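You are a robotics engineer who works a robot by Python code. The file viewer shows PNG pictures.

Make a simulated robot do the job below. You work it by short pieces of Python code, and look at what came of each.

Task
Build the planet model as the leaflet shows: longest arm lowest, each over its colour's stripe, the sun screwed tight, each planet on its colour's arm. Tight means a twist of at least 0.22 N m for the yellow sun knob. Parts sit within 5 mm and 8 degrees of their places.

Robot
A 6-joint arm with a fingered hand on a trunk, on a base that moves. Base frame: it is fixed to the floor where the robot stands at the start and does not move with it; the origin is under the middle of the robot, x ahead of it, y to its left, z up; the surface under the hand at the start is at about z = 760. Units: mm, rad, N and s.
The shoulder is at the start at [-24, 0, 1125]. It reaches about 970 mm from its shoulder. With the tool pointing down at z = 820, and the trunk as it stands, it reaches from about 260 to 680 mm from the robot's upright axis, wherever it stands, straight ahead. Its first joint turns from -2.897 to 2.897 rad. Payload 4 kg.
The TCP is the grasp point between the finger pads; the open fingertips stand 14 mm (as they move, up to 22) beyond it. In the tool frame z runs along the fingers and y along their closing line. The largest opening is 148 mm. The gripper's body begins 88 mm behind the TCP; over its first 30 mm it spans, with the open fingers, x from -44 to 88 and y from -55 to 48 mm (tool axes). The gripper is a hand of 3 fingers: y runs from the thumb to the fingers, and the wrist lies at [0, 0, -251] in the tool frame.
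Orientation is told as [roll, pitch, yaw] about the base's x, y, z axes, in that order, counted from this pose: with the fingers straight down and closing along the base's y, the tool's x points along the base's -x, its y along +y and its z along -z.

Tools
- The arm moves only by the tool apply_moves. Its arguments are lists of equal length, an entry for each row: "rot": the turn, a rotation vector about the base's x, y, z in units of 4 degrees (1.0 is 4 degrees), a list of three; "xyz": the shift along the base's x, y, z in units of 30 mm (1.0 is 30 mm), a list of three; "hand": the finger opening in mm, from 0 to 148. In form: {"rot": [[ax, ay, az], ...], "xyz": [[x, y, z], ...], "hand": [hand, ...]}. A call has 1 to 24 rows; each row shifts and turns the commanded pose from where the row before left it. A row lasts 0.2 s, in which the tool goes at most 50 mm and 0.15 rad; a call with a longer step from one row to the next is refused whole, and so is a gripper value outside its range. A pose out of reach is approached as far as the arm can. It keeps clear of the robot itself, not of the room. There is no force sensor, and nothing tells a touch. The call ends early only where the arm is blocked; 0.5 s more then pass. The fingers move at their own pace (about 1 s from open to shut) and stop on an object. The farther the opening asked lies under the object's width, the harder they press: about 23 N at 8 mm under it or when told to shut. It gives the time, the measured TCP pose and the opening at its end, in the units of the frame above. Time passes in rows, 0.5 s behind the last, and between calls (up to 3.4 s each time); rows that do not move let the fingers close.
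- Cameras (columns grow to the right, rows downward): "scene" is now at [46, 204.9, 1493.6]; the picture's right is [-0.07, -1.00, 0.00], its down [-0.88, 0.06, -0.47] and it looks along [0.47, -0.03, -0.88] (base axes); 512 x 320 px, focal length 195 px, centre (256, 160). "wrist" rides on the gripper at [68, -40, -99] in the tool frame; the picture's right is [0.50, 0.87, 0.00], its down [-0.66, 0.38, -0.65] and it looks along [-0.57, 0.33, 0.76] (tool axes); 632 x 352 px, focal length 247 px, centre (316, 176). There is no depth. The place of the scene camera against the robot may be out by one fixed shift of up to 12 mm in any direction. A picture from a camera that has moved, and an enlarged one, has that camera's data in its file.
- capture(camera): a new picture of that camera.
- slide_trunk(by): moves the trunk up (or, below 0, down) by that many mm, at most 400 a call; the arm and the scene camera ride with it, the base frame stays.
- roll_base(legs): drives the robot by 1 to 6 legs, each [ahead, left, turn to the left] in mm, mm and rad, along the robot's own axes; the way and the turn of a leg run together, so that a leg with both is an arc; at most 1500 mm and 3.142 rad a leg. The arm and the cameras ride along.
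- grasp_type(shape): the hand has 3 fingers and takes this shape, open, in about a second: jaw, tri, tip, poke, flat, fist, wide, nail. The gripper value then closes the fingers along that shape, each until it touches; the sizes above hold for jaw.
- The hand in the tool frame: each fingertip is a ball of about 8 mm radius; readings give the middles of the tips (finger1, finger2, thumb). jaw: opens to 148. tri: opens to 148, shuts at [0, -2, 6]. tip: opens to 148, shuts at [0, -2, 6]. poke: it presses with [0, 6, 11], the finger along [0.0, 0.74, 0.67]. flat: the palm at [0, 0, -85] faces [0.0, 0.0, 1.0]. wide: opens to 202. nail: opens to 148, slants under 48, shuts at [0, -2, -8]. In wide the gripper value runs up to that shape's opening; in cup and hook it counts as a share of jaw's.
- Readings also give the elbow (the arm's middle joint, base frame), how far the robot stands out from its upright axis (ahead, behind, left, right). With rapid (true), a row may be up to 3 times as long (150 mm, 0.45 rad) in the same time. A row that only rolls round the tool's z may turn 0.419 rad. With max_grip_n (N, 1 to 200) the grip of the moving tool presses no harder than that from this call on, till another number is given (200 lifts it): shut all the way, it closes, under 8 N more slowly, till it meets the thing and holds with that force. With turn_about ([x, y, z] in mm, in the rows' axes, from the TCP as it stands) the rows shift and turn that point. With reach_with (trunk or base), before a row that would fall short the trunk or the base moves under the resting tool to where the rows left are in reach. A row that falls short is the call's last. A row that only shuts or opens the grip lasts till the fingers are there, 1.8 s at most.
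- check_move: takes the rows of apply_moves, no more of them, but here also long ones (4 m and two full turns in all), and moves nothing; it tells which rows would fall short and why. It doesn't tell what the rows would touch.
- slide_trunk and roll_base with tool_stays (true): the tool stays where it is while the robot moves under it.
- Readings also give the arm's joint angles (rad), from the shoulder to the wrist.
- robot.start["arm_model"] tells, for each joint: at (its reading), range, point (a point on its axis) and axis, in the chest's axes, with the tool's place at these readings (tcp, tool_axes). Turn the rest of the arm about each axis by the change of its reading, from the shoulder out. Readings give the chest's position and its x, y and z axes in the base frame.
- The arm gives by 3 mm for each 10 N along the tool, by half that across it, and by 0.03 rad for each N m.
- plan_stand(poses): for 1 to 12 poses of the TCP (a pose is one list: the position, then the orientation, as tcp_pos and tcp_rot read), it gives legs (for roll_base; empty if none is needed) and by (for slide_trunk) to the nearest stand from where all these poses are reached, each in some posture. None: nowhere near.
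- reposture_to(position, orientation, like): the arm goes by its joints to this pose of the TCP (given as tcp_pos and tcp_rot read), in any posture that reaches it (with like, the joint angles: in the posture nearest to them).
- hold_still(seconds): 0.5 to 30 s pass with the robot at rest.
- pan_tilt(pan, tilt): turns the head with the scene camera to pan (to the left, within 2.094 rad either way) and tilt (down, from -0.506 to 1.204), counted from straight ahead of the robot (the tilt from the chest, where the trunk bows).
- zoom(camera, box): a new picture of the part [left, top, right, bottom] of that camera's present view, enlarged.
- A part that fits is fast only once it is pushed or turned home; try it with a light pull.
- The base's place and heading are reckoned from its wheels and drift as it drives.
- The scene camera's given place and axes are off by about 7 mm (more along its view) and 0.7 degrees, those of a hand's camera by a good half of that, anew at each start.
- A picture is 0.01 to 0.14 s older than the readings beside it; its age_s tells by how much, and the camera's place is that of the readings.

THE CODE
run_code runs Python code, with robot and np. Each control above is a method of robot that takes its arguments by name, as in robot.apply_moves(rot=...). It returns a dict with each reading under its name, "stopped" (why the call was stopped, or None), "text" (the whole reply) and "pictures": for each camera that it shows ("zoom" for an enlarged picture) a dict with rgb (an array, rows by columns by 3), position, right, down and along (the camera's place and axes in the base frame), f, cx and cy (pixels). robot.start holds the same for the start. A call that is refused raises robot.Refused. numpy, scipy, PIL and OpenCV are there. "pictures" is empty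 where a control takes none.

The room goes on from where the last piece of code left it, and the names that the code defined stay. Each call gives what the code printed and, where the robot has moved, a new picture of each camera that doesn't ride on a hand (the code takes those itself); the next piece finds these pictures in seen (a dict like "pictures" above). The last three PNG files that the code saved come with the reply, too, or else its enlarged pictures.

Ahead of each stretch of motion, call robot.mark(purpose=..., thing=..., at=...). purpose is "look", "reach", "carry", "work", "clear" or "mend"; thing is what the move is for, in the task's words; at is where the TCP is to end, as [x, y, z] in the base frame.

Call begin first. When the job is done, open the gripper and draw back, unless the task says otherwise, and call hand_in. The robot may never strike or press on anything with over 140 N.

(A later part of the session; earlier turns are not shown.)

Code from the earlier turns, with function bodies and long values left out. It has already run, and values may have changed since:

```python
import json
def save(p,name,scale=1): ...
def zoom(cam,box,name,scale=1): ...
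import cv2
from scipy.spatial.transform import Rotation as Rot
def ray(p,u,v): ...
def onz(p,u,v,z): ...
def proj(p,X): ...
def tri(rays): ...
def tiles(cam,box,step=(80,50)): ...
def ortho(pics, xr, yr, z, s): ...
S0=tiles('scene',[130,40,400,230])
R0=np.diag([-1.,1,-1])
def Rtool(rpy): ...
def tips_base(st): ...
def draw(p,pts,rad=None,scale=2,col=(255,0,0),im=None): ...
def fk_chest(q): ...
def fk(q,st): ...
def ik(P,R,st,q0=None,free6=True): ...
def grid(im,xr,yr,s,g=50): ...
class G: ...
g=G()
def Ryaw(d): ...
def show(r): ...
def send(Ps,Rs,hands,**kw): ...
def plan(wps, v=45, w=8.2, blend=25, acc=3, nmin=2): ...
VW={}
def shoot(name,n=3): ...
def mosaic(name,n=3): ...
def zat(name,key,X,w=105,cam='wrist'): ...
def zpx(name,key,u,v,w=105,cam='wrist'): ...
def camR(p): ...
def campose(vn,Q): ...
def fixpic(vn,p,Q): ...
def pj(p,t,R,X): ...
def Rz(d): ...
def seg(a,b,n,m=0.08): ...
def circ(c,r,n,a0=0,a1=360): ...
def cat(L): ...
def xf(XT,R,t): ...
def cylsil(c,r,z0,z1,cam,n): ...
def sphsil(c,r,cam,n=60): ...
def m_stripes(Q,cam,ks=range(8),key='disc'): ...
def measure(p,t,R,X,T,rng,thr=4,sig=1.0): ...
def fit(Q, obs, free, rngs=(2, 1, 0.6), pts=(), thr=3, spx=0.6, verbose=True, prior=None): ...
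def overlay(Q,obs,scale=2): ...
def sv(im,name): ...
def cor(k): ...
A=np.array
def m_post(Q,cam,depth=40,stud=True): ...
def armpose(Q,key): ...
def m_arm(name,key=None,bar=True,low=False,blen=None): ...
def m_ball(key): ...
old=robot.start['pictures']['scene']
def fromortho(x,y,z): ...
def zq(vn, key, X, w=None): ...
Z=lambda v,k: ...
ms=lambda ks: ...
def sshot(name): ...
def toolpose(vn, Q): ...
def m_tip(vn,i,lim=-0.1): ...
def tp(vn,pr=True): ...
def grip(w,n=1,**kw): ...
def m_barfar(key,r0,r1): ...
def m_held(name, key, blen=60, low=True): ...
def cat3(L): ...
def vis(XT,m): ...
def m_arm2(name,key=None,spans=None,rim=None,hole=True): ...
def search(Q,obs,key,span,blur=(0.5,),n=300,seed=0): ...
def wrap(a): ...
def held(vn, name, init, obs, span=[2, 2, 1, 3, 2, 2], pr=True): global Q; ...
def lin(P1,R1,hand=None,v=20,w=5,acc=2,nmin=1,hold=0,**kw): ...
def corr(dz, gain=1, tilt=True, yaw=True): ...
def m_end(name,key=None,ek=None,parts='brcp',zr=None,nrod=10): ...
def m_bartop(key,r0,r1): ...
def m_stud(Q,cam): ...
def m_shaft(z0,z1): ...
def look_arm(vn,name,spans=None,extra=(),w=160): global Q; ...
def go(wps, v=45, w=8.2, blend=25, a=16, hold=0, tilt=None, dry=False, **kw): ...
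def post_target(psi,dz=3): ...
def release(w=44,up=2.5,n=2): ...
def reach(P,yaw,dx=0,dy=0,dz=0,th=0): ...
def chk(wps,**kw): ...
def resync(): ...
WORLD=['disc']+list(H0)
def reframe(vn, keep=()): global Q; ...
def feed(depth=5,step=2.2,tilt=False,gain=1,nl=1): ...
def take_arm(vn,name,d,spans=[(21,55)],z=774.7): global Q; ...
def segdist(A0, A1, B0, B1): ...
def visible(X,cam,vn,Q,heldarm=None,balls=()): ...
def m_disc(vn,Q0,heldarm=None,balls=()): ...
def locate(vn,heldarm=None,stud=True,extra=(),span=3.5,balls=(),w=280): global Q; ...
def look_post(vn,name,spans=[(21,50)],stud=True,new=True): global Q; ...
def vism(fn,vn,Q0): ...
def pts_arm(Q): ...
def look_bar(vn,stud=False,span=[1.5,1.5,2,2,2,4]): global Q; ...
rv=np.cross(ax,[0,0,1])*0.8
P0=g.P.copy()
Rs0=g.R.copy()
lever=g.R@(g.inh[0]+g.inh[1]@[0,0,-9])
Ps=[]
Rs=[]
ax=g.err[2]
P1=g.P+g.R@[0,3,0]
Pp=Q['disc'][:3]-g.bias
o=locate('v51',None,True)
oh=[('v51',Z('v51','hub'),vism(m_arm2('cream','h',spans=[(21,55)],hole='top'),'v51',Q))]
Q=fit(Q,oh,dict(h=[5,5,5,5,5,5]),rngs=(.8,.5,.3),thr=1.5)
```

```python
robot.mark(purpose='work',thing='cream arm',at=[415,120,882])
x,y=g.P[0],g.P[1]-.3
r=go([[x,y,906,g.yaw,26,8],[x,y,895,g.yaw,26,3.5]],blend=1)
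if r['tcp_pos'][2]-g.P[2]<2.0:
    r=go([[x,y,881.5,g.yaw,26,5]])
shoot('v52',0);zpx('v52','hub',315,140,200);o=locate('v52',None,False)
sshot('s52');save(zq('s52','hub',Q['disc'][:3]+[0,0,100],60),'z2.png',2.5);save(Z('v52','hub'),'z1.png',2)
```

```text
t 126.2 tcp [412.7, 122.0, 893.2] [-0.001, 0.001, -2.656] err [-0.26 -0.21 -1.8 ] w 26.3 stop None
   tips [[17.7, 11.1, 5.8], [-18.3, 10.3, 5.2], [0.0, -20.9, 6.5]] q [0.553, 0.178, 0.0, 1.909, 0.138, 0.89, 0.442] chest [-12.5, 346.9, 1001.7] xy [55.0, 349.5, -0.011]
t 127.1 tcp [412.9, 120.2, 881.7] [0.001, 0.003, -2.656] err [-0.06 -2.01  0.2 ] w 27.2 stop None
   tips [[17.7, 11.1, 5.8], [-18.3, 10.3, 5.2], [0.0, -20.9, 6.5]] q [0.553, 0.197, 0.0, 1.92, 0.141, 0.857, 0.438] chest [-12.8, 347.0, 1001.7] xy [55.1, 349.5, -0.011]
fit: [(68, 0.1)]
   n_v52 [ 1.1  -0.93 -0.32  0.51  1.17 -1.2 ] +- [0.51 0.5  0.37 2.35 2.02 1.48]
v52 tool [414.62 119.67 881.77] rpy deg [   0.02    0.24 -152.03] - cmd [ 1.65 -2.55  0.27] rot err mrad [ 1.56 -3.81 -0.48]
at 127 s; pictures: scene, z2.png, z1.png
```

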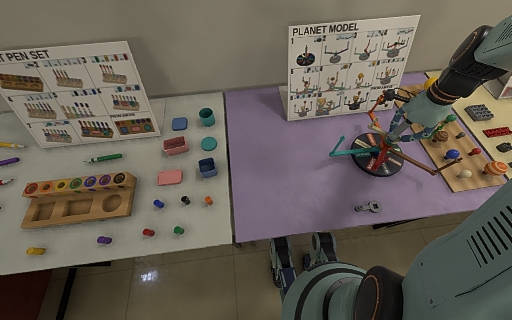

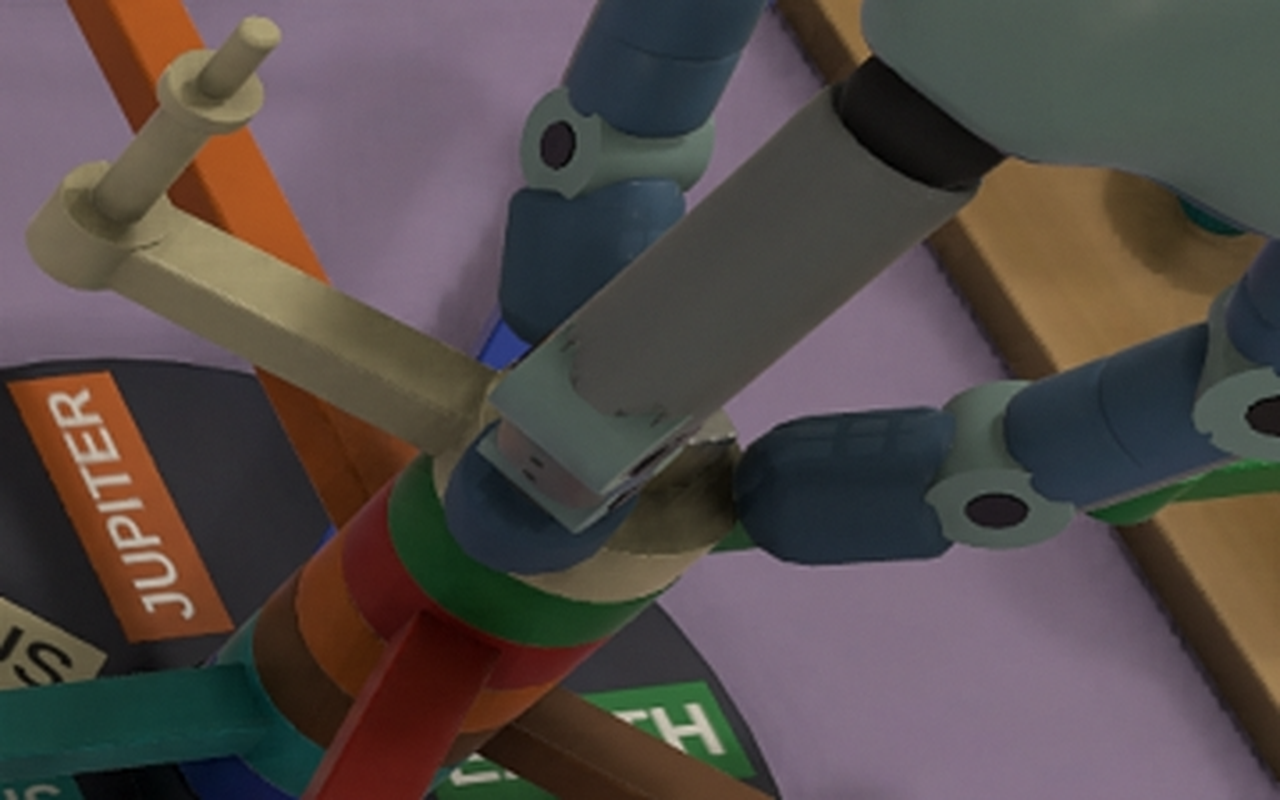

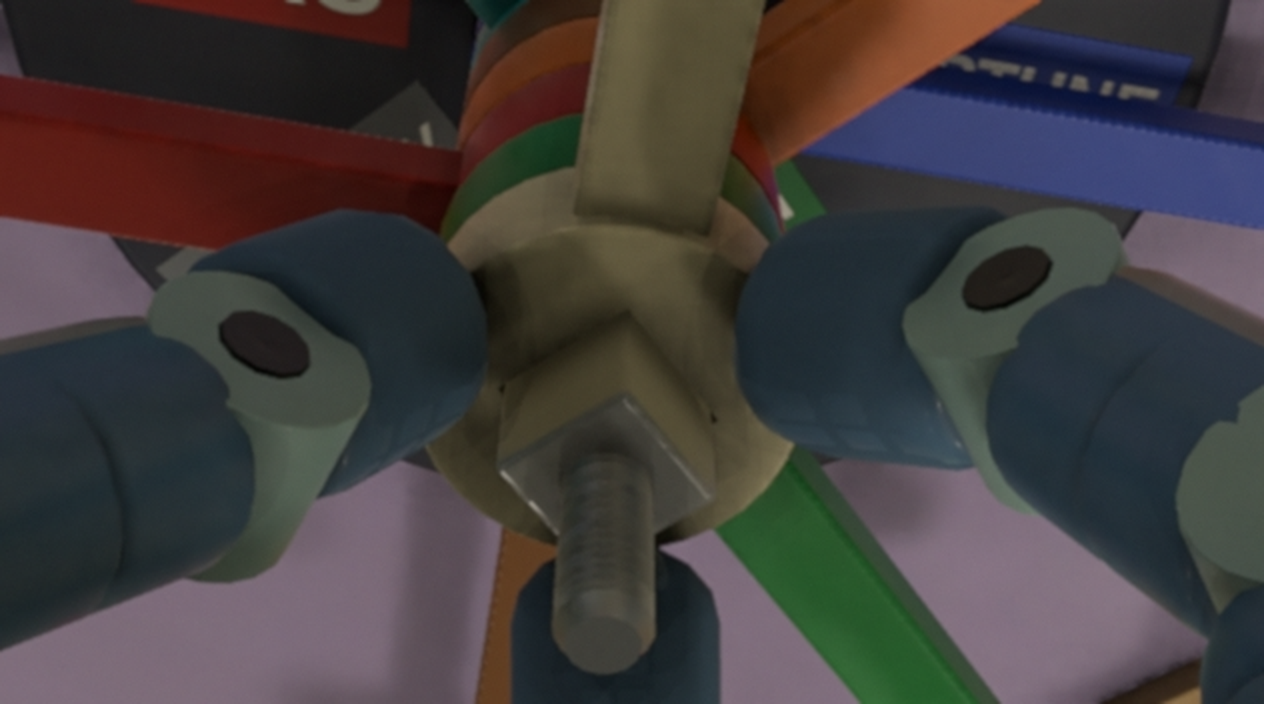

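```python
g.nplaced=7
m0=fixpic('v0',VW['v0']['mos'],Q);s0f=fixpic('s0',VW['s0']['full'],Q)
# rough centres: v0 mosaic (shown at 0.8) and the first top view
B0=dict(sun=((527,423),(740,-227),25),moon=((681,367),(622,-117),8),uranus=((713,304),(556,-127),17),earth=((590,251),(561,-222),14),saturn=((756,220),(483,-135),19),mercury=((623,149),(483,-223),9),neptune=((808,109),(405,-137),17),mars=((660,28),(409,-230),11))
for k,(uv,xy,rr) in B0.items():
    X,e=tri([ray(m0,uv[0]/.8,uv[1]/.8),ray(s0f,*proj(old,[*xy,760]))]);Q['b_'+k]=np.r_[X,rr];print(k,X,np.round(e,1))
m7=fixpic('v7',VW['v7']['mos'],Q)
for k,uv,xy,rr in (('venus',(837,656),(329,-141),13),('jupiter',(890,757),(341,-244),24)):
    X,e=tri([ray(m7,*uv),ray(s0f,*proj(old,[*xy,760]))]);Q['b_'+k]=np.r_[X,rr];print(k,X,np.round(e,1))
for nm,uv,xy in (('washer',(600,412),(701,-152)),('ring',(620,326),(607,-166))):
    print(nm,tri([ray(m0,uv[0]/.8,uv[1]/.8),ray(s0f,*proj(old,[*xy,760]))]))
def tile_for(X):
    best=min(S0,key=lambda p:np.abs((proj(fixpic('s0',p,Q),X)-[256,160])/[256,160]).max());return best
BALLS=['sun','moon','uranus','earth','saturn','mercury','neptune','mars','venus','jupiter']
ims=[]
for k in BALLS:
    key='b_'+k;o=[('s0',tile_for(Q[key][:3]),m_ball(key))]
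    if k not in('venus','jupiter'): o.append(('v0',VW['v0']['mos'],m_ball(key)))
    if k in('venus','jupiter','mercury','saturn'): o.append(('v7',VW['v7']['mos'],m_ball(key)))
    if k in('earth','uranus','mercury','saturn','jupiter'): o.append(('v28',VW['v28']['mos'],m_ball(key)))
    Q=search(Q,o,key,[3,3,4,2.5],blur=(1,.5),n=200);Q=fit(Q,o,{key:[5,5,5,3]},rngs=(1.2,.8),verbose=False);print(k,Q[key])
    im=overlay(Q,o[:1],1);u,v=proj(fixpic('s0',o[0][1],Q),Q[key][:3]).astype(int);im=cv2.copyMakeBorder(im,70,70,70,70,0);ims.append(cv2.resize(im[v:v+140,u:u+140],None,fx=2,fy=2))
sv(np.vstack([np.hstack(ims[:5]),np.hstack(ims[5:])]),'z1.png')
WORLD+=['b_'+k for k in BALLS]
```

```text
sun [ 675.12 -180.64  811.85] [1.4 1.4]
moon [586.34 -91.06 785.8 ] [1.1 1.1]
uranus [518.06 -96.26 795.37] [0.8 0.8]
earth [ 523.73 -185.87  793.08] [0.4 0.4]
saturn [ 447.2  -100.88  801.39] [0.3 0.3]
mercury [ 454.15 -190.25  787.16] [0.7 0.7]
neptune [ 378.17 -105.54  795.02] [0.4 0.4]
mars [ 384.69 -195.65  788.59] [0.2 0.2]
venus [ 308.67 -110.4   791.09] [0.5 0.5]
jupiter [ 316.13 -202.32  799.25] [0.1 0.1]
washer (array([ 671.63, -129.95,  773.98]), [np.float64(0.23809667677536567), np.float64(0.23809667677525823)])
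ring (array([ 585.04, -145.65,  768.99]), [np.float64(0.4850424786994875), np.float64(0.48504247869932965)])
sun [ 678.94 -179.38  810.68   25.4 ]
moon [587.21 -90.78 787.02   7.15]
uranus [517.23 -95.48 796.75  16.57]
earth [ 523.42 -184.99  793.75   13.59]
saturn [ 447.74 -100.97  798.69   18.18]
mercury [ 453.98 -190.07  786.81    8.84]
neptune [ 377.91 -105.22  795.77   15.65]
mars [ 384.46 -195.06  789.6    10.62]
venus [ 308.51 -110.59  791.48   12.97]
jupiter [ 314.13 -199.64  803.37   22.36]
at 127 s; pictures: z1.png
```

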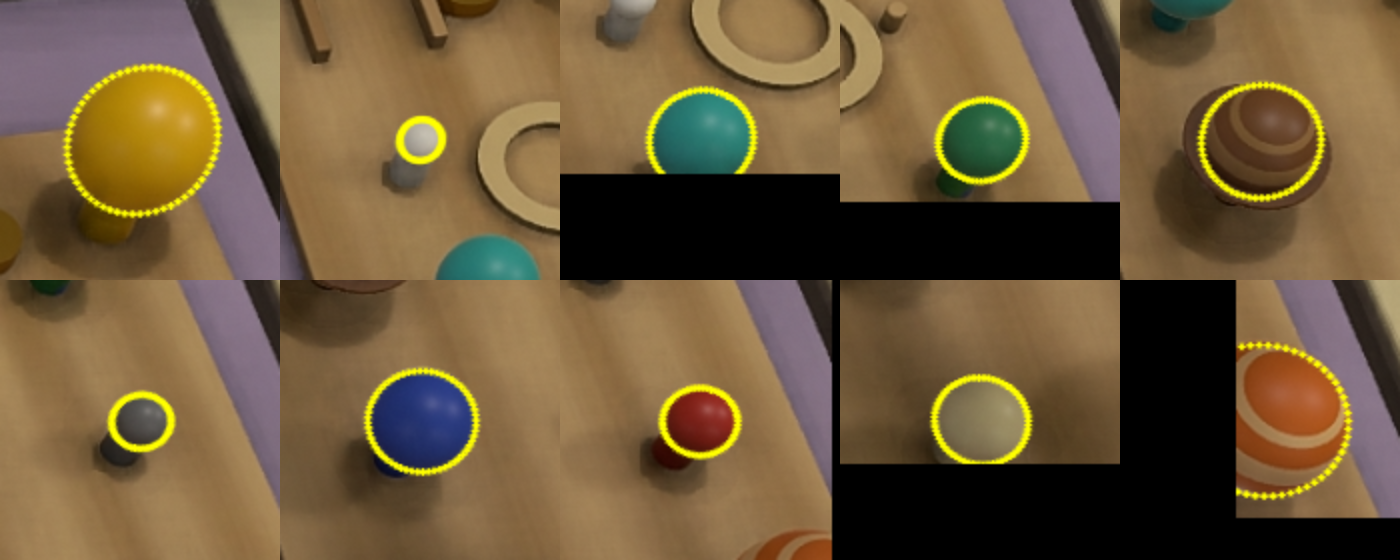

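```python
dx,dy=30-55.1,-40-349.5
for k,P in (('grey',Q['grey'][:3]+[0,0,3]),('sun',Q['b_sun'][:3]+[0,0,5]),('sunhi',Q['b_sun'][:3]+[0,0,70]),('washer',[672,-130,780]),('venus',[308,-110,796]),('saturnT',[313,8,935]),('uranusT',[407,291,935]),('mercT',[363,118,920])):
    q,e=reach(P,0,dx,dy);print('  ',k,q,round(e,1))
robot.mark(purpose='clear',thing='cream arm',at=[415,120,945])
r=go([[g.P[0],g.P[1],900,g.yaw,26],[g.P[0],g.P[1],948,g.yaw+12,46]],blend=10)
robot.mark(purpose='reach',thing='grey arm',at=[237,192,774.5])
th=g.st['robot x, y, heading'][2];c_,s_=np.cos(th),np.sin(th)
r=robot.roll_base(legs=[[dx*c_+dy*s_,-dx*s_+dy*c_,0]],tool_stays=True);g.st=r;show(r)
if r['stopped']: resync()
shoot('v53');save(mosaic('v53'),'z2.png',.8)
```

```text
grey [-0.79  0.23  0.    2.37 -0.36  0.42 -0.47] 0.0
   sun [ 0.19  0.95  0.    0.68  0.04  1.32 -1.78] 0.0
   sunhi [ 0.2   0.92  0.    0.55  0.04  1.48 -1.78] 0.0
   washer [ 0.12  0.91  0.    0.85  0.03  1.18 -1.71] 0.0
   venus [ 0.21  0.09  0.    2.42  0.1   0.44 -1.88] 0.0
   saturnT [-0.19 -0.21  0.    2.26 -0.05  0.9  -1.36] 0.0
   uranusT [-0.74  0.33  0.    1.56 -0.15  1.11 -0.78] 0.0
   mercT [-0.46  0.02  0.    2.04 -0.11  0.91 -1.05] 0.0
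t 128.5 tcp [413.0, 120.5, 947.7] [0.002, 0.0, -2.444] err [ 0.04 -1.71 -0.3 ] w 47.0 stop None
   tips [[26.3, 14.9, 6.9], [-26.3, 15.5, 5.7], [0.4, -31.1, 7.2]] q [0.565, 0.11, 0.0, 1.834, 0.124, 1.03, 0.244] chest [-12.7, 346.9, 1001.7] xy [55.1, 349.5, -0.011]
t 136.7 tcp [412.7, 117.1, 946.8] [-0.001, 0.001, -2.447] err [-0.26 -5.11 -1.2 ] w 47.0 stop None
   tips [[26.3, 14.9, 6.9], [-26.3, 15.5, 5.7], [0.4, -31.1, 7.2]] q [-0.426, 0.089, 0.0, 1.85, -0.096, 1.023, 1.333] chest [-37.5, -45.2, 1000.8] xy [31.7, -44.6, -0.012]
at 137 s; pictures: scene, z2.png
```

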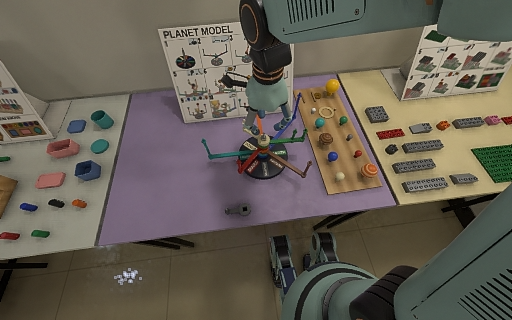

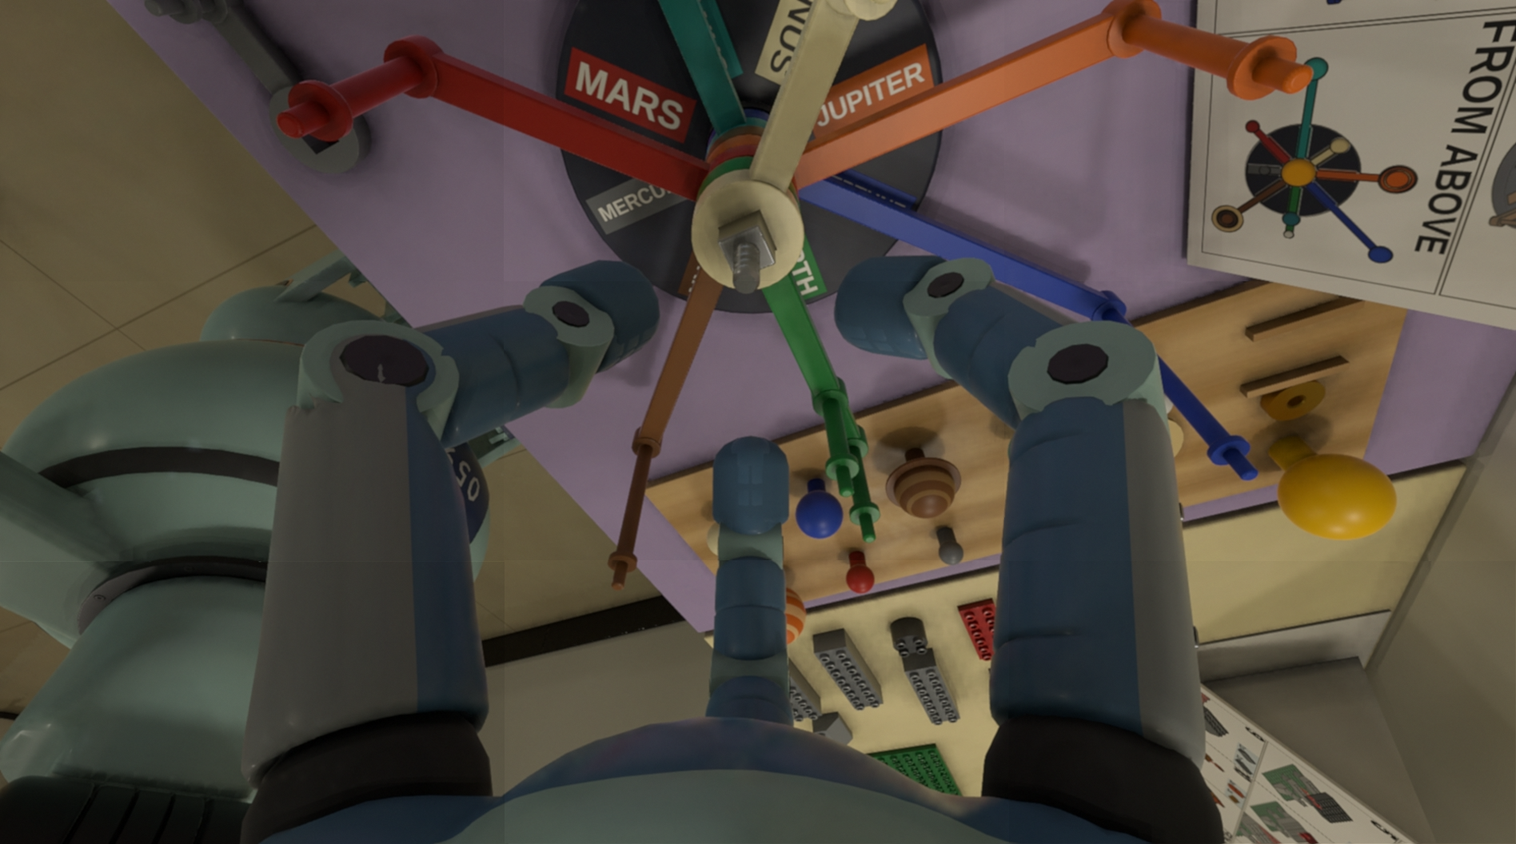

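```python
t=robot.check_move(rot=[[0,0,0]],xyz=[[0,0,0]],hand=[46])['text'];print(t)
import re
ft=A(json.loads(re.search(r'\[\[.*\]\]',t).group(0)));cmdP=(ft-A(g.st['fingertips'])@g.R.T).mean(0);print('cmd by check',cmdP,'mine',g.P)
vn='v53';Q['n_'+vn]=np.zeros(6);M=VW[vn]['mos']
o=[(vn,M,m_disc(vn,Q)),(vn,M,m_stud)]+[(vn,M,m_ball('b_'+k)) for k in ('sun','neptune','mars','mercury')]
Q=search(Q,o,'n_'+vn,[6,6,6,0,10,10],blur=(2,1),n=600)
Q=fit(Q,o,{'n_'+vn:[5,5,5,10,10,10]},rngs=(1.5,1,.6));tp(vn)
sv(overlay(Q,o,1),'z1.png')
```

```text
every row is in reach
fingertips at the last pose, as now bent (base frame): [[443.0, 123.0, 941.0], [402.0, 88.0, 941.0], [393.0, 142.0, 941.0]]
cmd by check [412.71 117.4  947.6 ] mine [412.96 122.21 948.  ]
fit: [(86, 0.3), (36, 0.66), (60, 0.52), (60, 0.43), (60, 0.29), (56, 0.3)]
   n_v53 [ 1.45 -3.51 -1.03 -4.17 -0.75 -3.08] +- [0.13 0.19 0.15 0.54 0.41 0.34]
v53 tool [415.24 118.45 946.62] rpy deg [   0.02   -0.25 -140.19] - cmd [ 2.28 -3.76 -1.38] rot err mrad [-2.97  3.1  -3.27]
at 137 s; pictures: scene, z1.png
```

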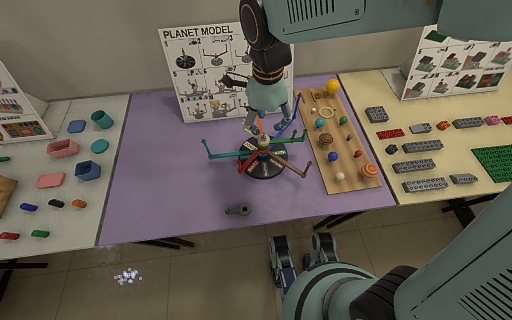

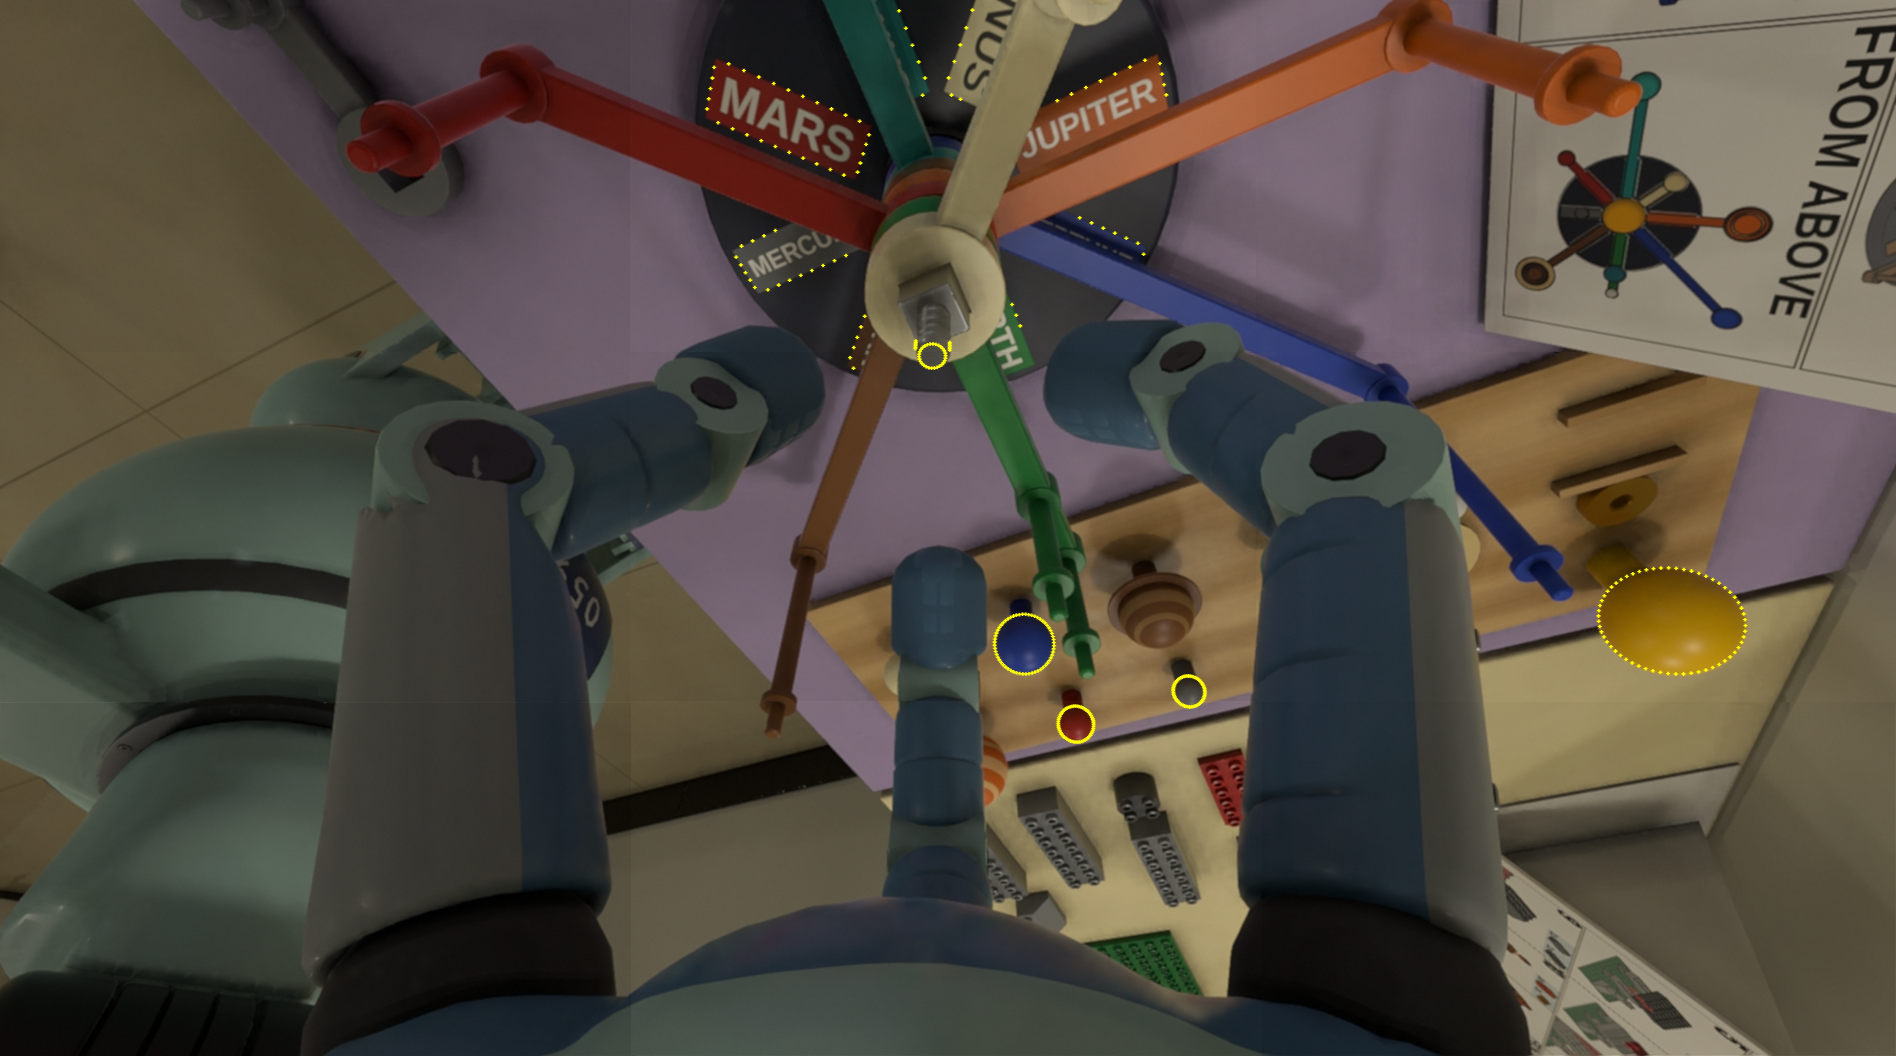

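```python
g.P=cmdP.copy()
reframe('v53',keep=('v53',))
Q['n_v53']=np.zeros(6);Q=search(Q,o,'n_v53',[2,2,2,0,0,0],blur=(1,));Q=fit(Q,o,{'n_v53':[5,5,5,10,10,10]},rngs=(1.5,1,.6),verbose=False);print(Q['n_v53'],Q['disc'],Q['grey'])
h=Q['grey'];psi=h[3]-210
W=[[h[0]+.5,h[1]+.5,945,psi,46],[h[0]+.5,h[1]+.5,808,psi,46,30]]
chk(W,blend=[35])
r=go(W,blend=[35])
d=look_arm('v54','grey',spans=[(21,42)])
```

```text
drift: turn -0.11 deg, at the post [-1.98 -2.02  0.  ]
[ 0.45 -1.54  0.66 -4.18 -1.95 -1.69] [412.99 117.99 776.14   2.42] [235.42 190.56 771.7   92.52]
11 every row is in reach
t 139.3 tcp [233.7, 191.3, 807.5] [0.0, -0.004, -2.056] err [-2.22  0.24 -0.5 ] w 47.0 stop None
   tips [[26.3, 14.9, 6.9], [-26.3, 15.5, 5.7], [0.4, -31.1, 7.2]] q [-0.82, 0.147, 0.0, 2.363, -0.298, 0.518, 1.546] chest [-37.6, -44.7, 1000.8] xy [31.7, -44.5, -0.012]
fit: [(151, 0.46)]
   grey [235.8  190.13 770.89  92.57] +- [0.03 0.13 0.22 0.17]
moved [ 0.38 -0.43 -0.81  0.06]
v54 tool [235.35 189.57 807.44] rpy deg [  -0.04   -0.22 -117.69] - cmd [-0.57 -1.49 -0.56] rot err mrad [-3.11  2.45 -3.61]
hub - tool [  0.45   0.56 -36.55]
at 139 s; pictures: scene, z1.png, z2.png
```

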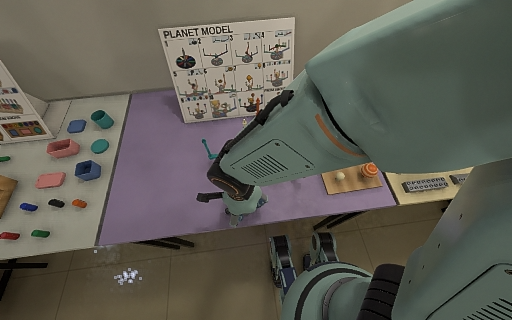

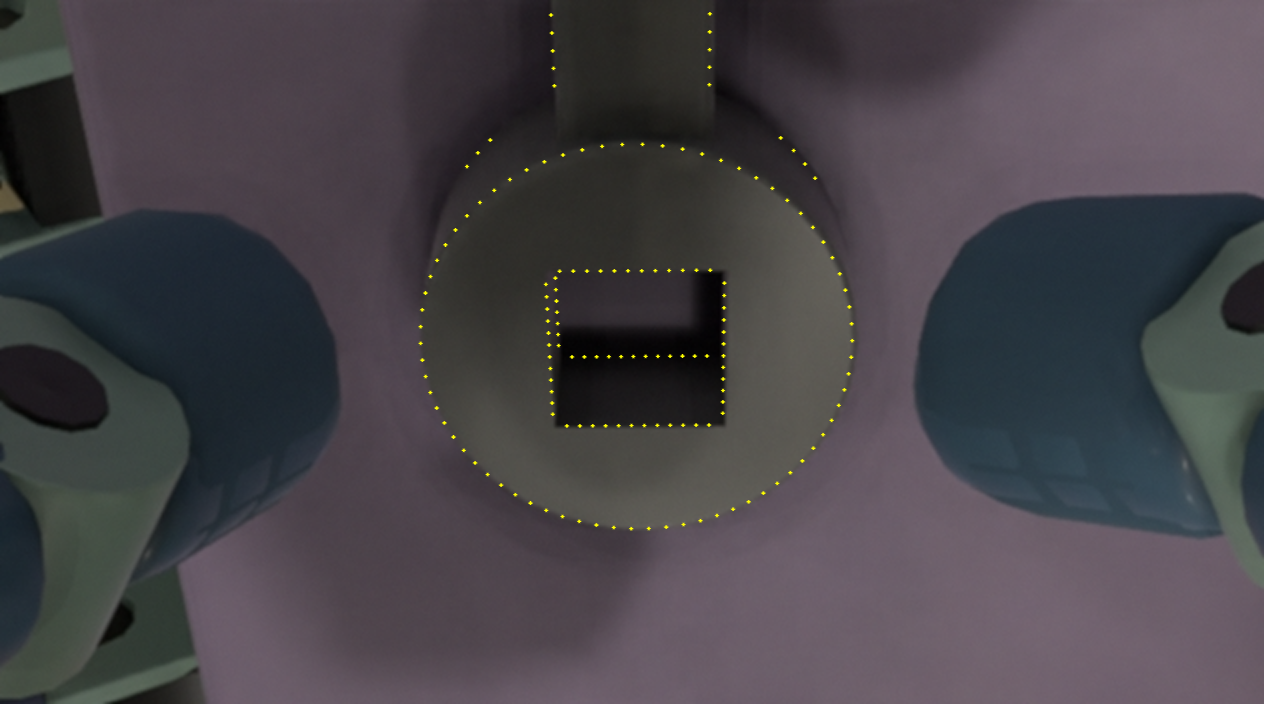

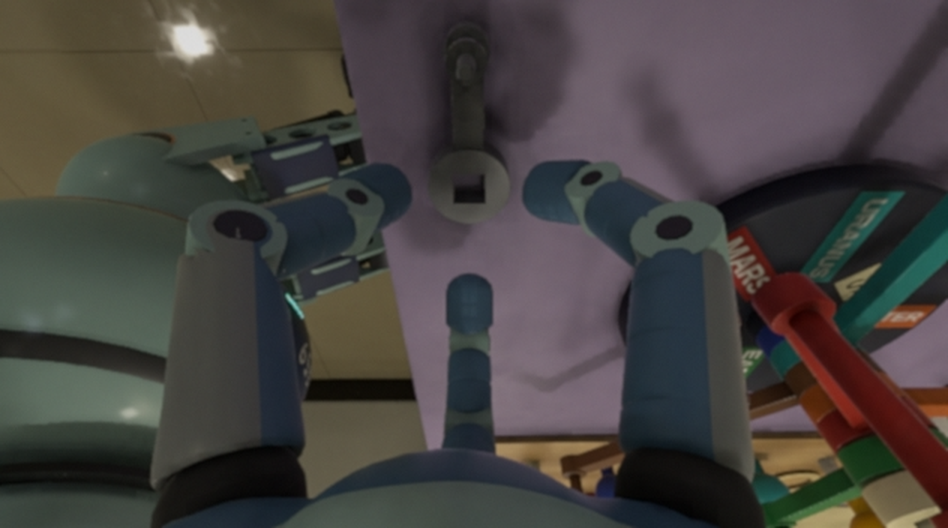

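```python
take_arm('v55','grey',d,spans=[(21,42)],z=774.5)
```

```text
t 140.4 tcp [235.5, 192.3, 773.8] [0.001, -0.004, -2.056] err [-0.87  0.68 -0.7 ] w 47.1 stop None
   tips [[26.3, 14.9, 6.9], [-27.3, 15.0, 6.5], [0.4, -31.1, 7.2]] q [-0.806, 0.237, 0.0, 2.37, -0.361, 0.422, 1.6] chest [-37.9, -45.7, 1002.2] xy [31.7, -44.5, -0.012]
t 141.4 tcp [235.2, 190.9, 773.4] [0.001, -0.004, -2.054] err [-1.17 -0.72 -1.1 ] w 32.0 stop None
   tips [[20.6, 11.1, 4.7], [-19.7, 11.0, 5.0], [-0.2, -22.0, 5.8]] q [-0.806, 0.239, 0.0, 2.37, -0.365, 0.421, 1.604] chest [-37.9, -45.8, 1002.1] xy [31.7, -44.5, -0.012]
fit: [(131, 0.56)]
   h [237.6  189.58 772.92  95.04  -0.34  -0.01] +- [0.04 0.19 0.26 0.1  0.36 0.24]
in tool [0.48 1.19 1.62] | hub bottom - post top [-175.32   71.6  -119.9 ] yaw err -87.38 tilt deg (x,y) [-0.34 -0.04]
at 141 s; pictures: scene, z1.png
```

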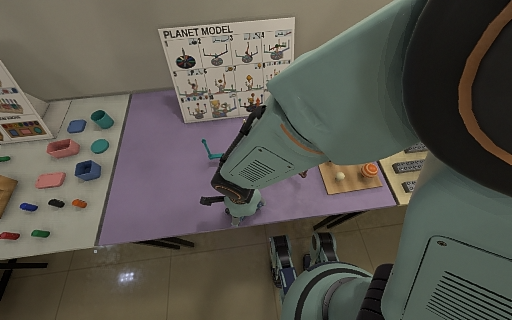

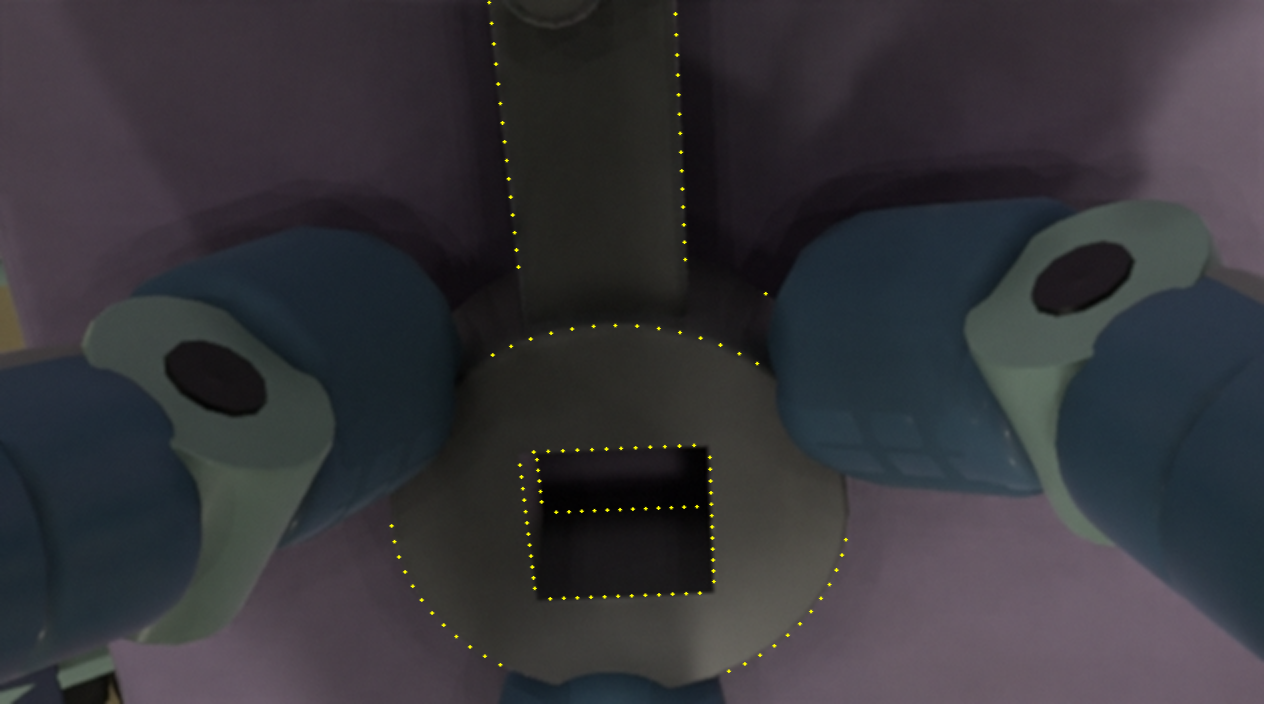

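```python
g.bias=A([0.2,-1.1,-1.2])
psi=g.yaw-g.err[1];P1=post_target(psi,3.5);print(P1,psi)
robot.mark(purpose='carry',thing='grey arm',at=[P1[0],P1[1],883])
W=[[g.P[0],g.P[1],958,g.yaw+25,20],[P1[0],P1[1],953,psi,20],[*P1,psi,20,14]]
r=go(W,blend=[40,26])
look_post('v56','grey',spans=[(21,38)])
```

```text
[412.61 117.82 899.14] -30.106488747111385
t 145.5 tcp [411.9, 118.7, 899.5] [0.003, 0.003, -0.528] err [-0.71  0.88  0.36] w 32.0 stop None
   tips [[20.6, 11.1, 4.7], [-19.7, 11.0, 5.0], [-0.2, -22.0, 5.8]] q [-0.414, 0.148, 0.0, 1.916, -0.098, 0.897, -0.588] chest [-37.9, -45.7, 1002.2] xy [31.7, -44.5, -0.012]
fit: [(67, 0.23), (40, 0.24)]
   n_v56 [ 0.07 -0.33  0.67 -3.63 -0.19  1.98] +- [0.17 0.18 0.41 1.41 1.17 0.87]
v56 tool [412.35 115.66 899.31] rpy deg [  0.22   0.02 -30.35] - cmd [-0.25 -2.16  0.17] rot err mrad [ 3.51 -1.59 -4.19]
fit: [(102, 0.34)]
   h [ 413.23  117.15  896.88 -177.66   -0.43   -0.66] +- [0.21 0.04 0.26 0.09 0.39 0.36]
in tool [-0.01  1.72  2.44] | hub bottom - post top [ 0.11 -0.76  4.06] yaw err -0.08 tilt deg (x,y) [ 0.68 -0.4 ]
at 145 s; pictures: scene, z1.png, z2.png
```

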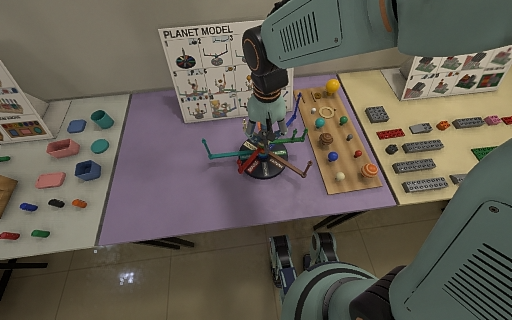

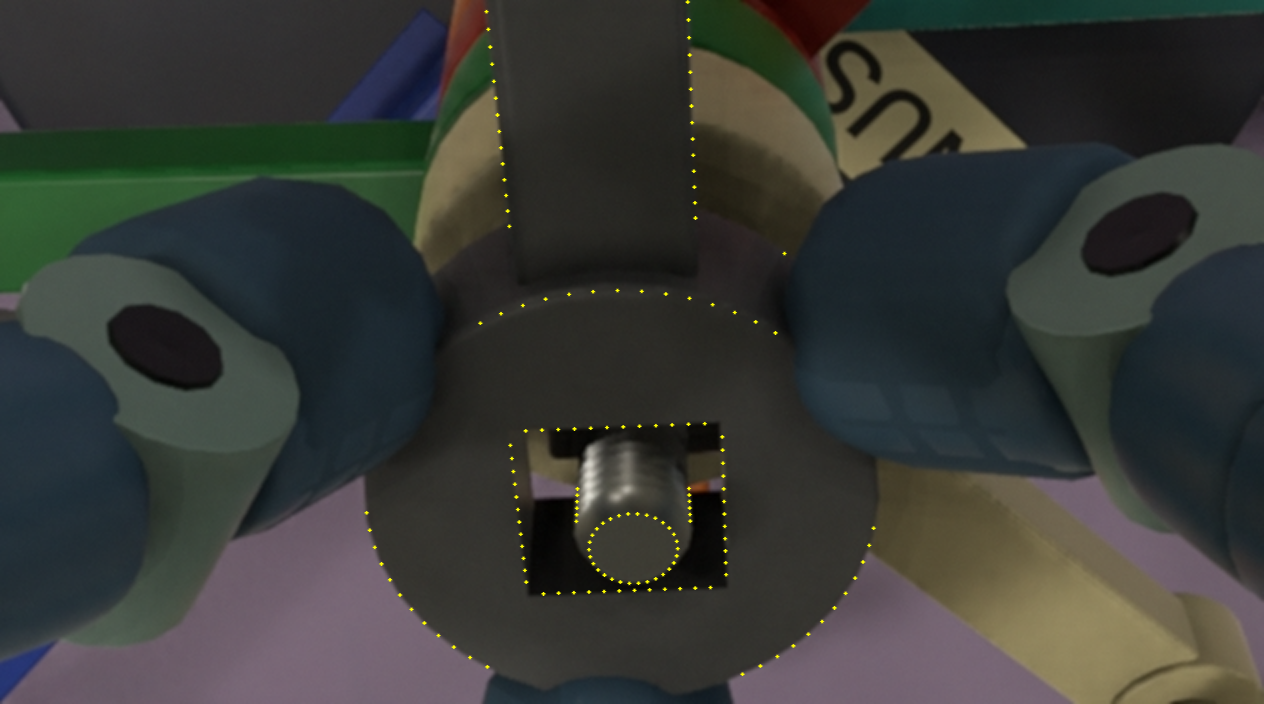

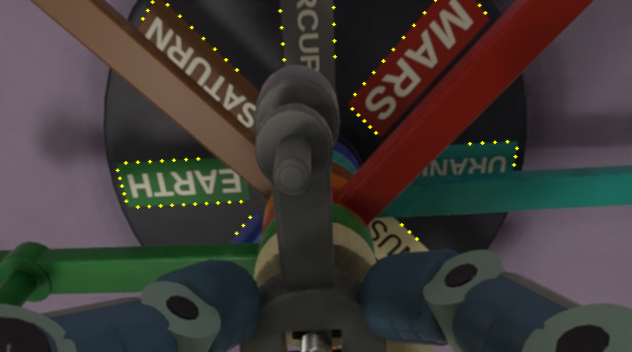

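```python
feed(depth=3,gain=.8,nl=2)
look_post('v57','grey',spans=[(21,38)])
```

```text
t 146.8 tcp [411.3, 118.1, 891.5] [0.002, 0.003, -0.528] err [-1.22 -0.32 -0.58] w 32.2 stop None
   tips [[20.6, 11.1, 4.7], [-20.3, 11.1, 5.7], [-0.2, -20.6, 5.2]] q [-0.415, 0.161, 0.0, 1.925, -0.099, 0.878, -0.585] chest [-37.9, -45.8, 1002.2] xy [31.7, -44.5, -0.012]
fit: [(64, 0.23), (36, 0.52)]
   n_v57 [ 0.18 -0.17 -0.46 -2.38  0.69  1.65] +- [0.17 0.21 0.4  1.51 1.2  0.87]
v57 tool [412.51 116.54 891.84] rpy deg [  0.19   0.02 -30.27] - cmd [-0.01 -1.89 -0.23] rot err mrad [ 3.11 -1.33 -4.02]
fit: [(106, 0.51)]
   h [ 412.96  118.23  889.74 -177.13    0.04   -0.14] +- [0.2  0.04 0.25 0.1  0.4  0.36]
in tool [0.47 1.68 2.11] | hub bottom - post top [-0.06  0.23 -3.08] yaw err 0.45 tilt deg (x,y) [0.14 0.05]
at 147 s; pictures: scene, z1.png, z2.png
```

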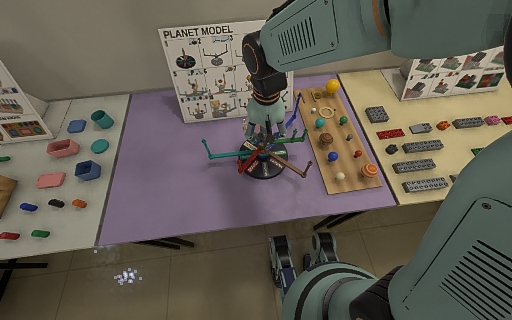

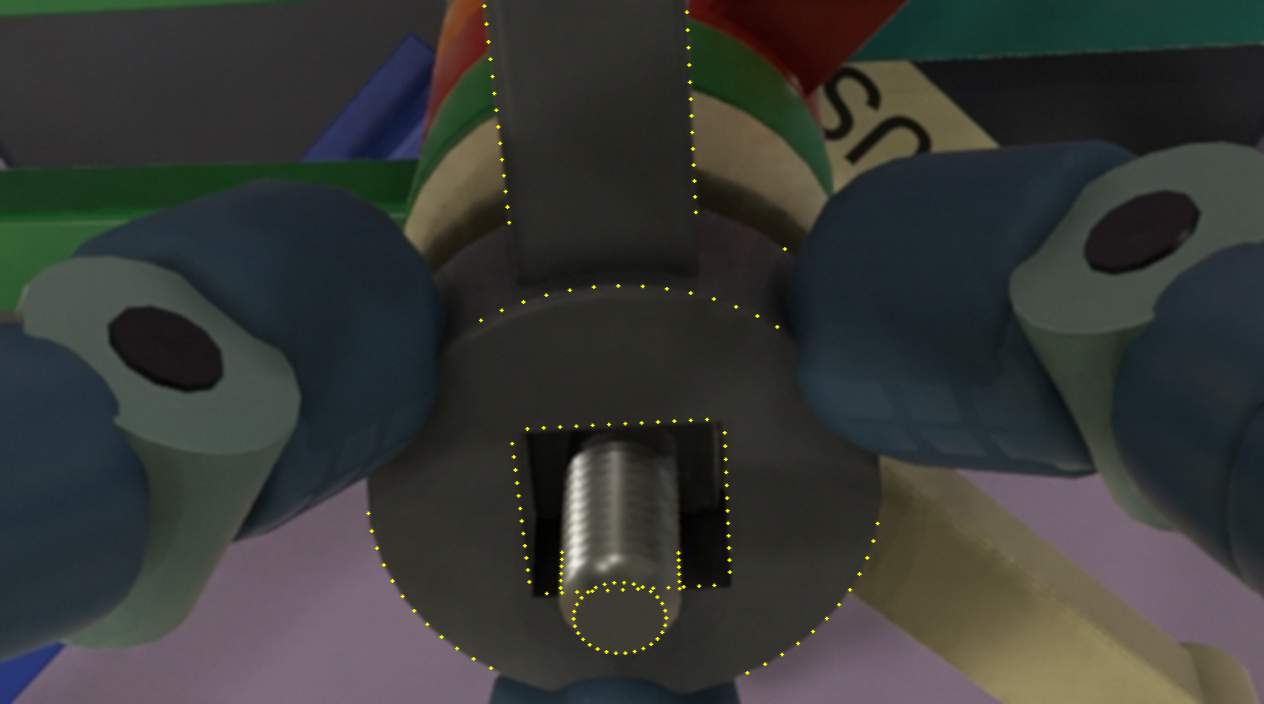

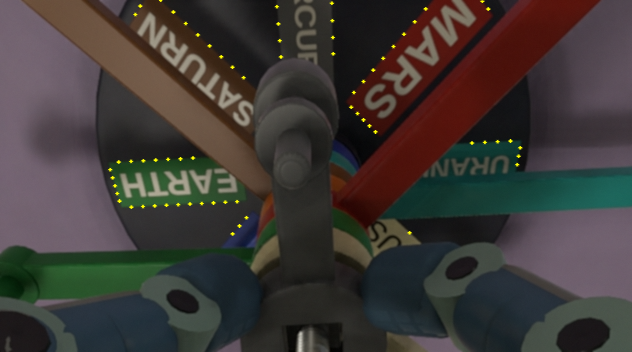

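```python
robot.mark(purpose='work',thing='grey arm',at=[412.5,116.5,883])
r=go([[g.P[0],g.P[1],880.7,g.yaw,20,4]])
look_post('v58','grey',spans=[(21,38)])
g.nplaced=8
sshot('s58');save(zq('s58','washer',[668,-140,780],50),'z2.png',2.5);save(zq('s58','ring',[583,-147,770],50),'z3.png',2.5)
```

```text
t 147.7 tcp [410.8, 117.7, 882.2] [0.004, 0.001, -0.528] err [-1.72 -0.72  1.5 ] w 32.7 stop None
   tips [[20.6, 11.1, 4.7], [-20.3, 11.1, 5.7], [-0.2, -20.6, 5.2]] q [-0.412, 0.173, 0.0, 1.936, -0.101, 0.852, -0.585] chest [-38.3, -45.9, 1002.2] xy [31.7, -44.5, -0.012]
fit: [(71, 0.28), (17, 0.52)]
   n_v58 [ 0.35  0.06 -0.79  2.16  0.4   1.89] +- [0.18 0.26 0.41 1.63 1.28 0.83]
v58 tool [412.5  116.24 883.73] rpy deg [  0.25   0.14 -30.24] - cmd [-0.02 -2.18  3.03] rot err mrad [ 5.03 -0.04 -3.43]
fit: [(105, 0.67)]
   h [ 413.94  117.86  881.52 -177.4    -1.6    -1.79] +- [0.25 0.05 0.32 0.11 0.42 0.38]
in tool [-0.44  2.11  2.22] | hub bottom - post top [  0.58   0.17 -11.29] yaw err 0.18 tilt deg (x,y) [ 1.86 -1.52]
at 148 s; pictures: scene, z1.png, z2.png, z3.png
```

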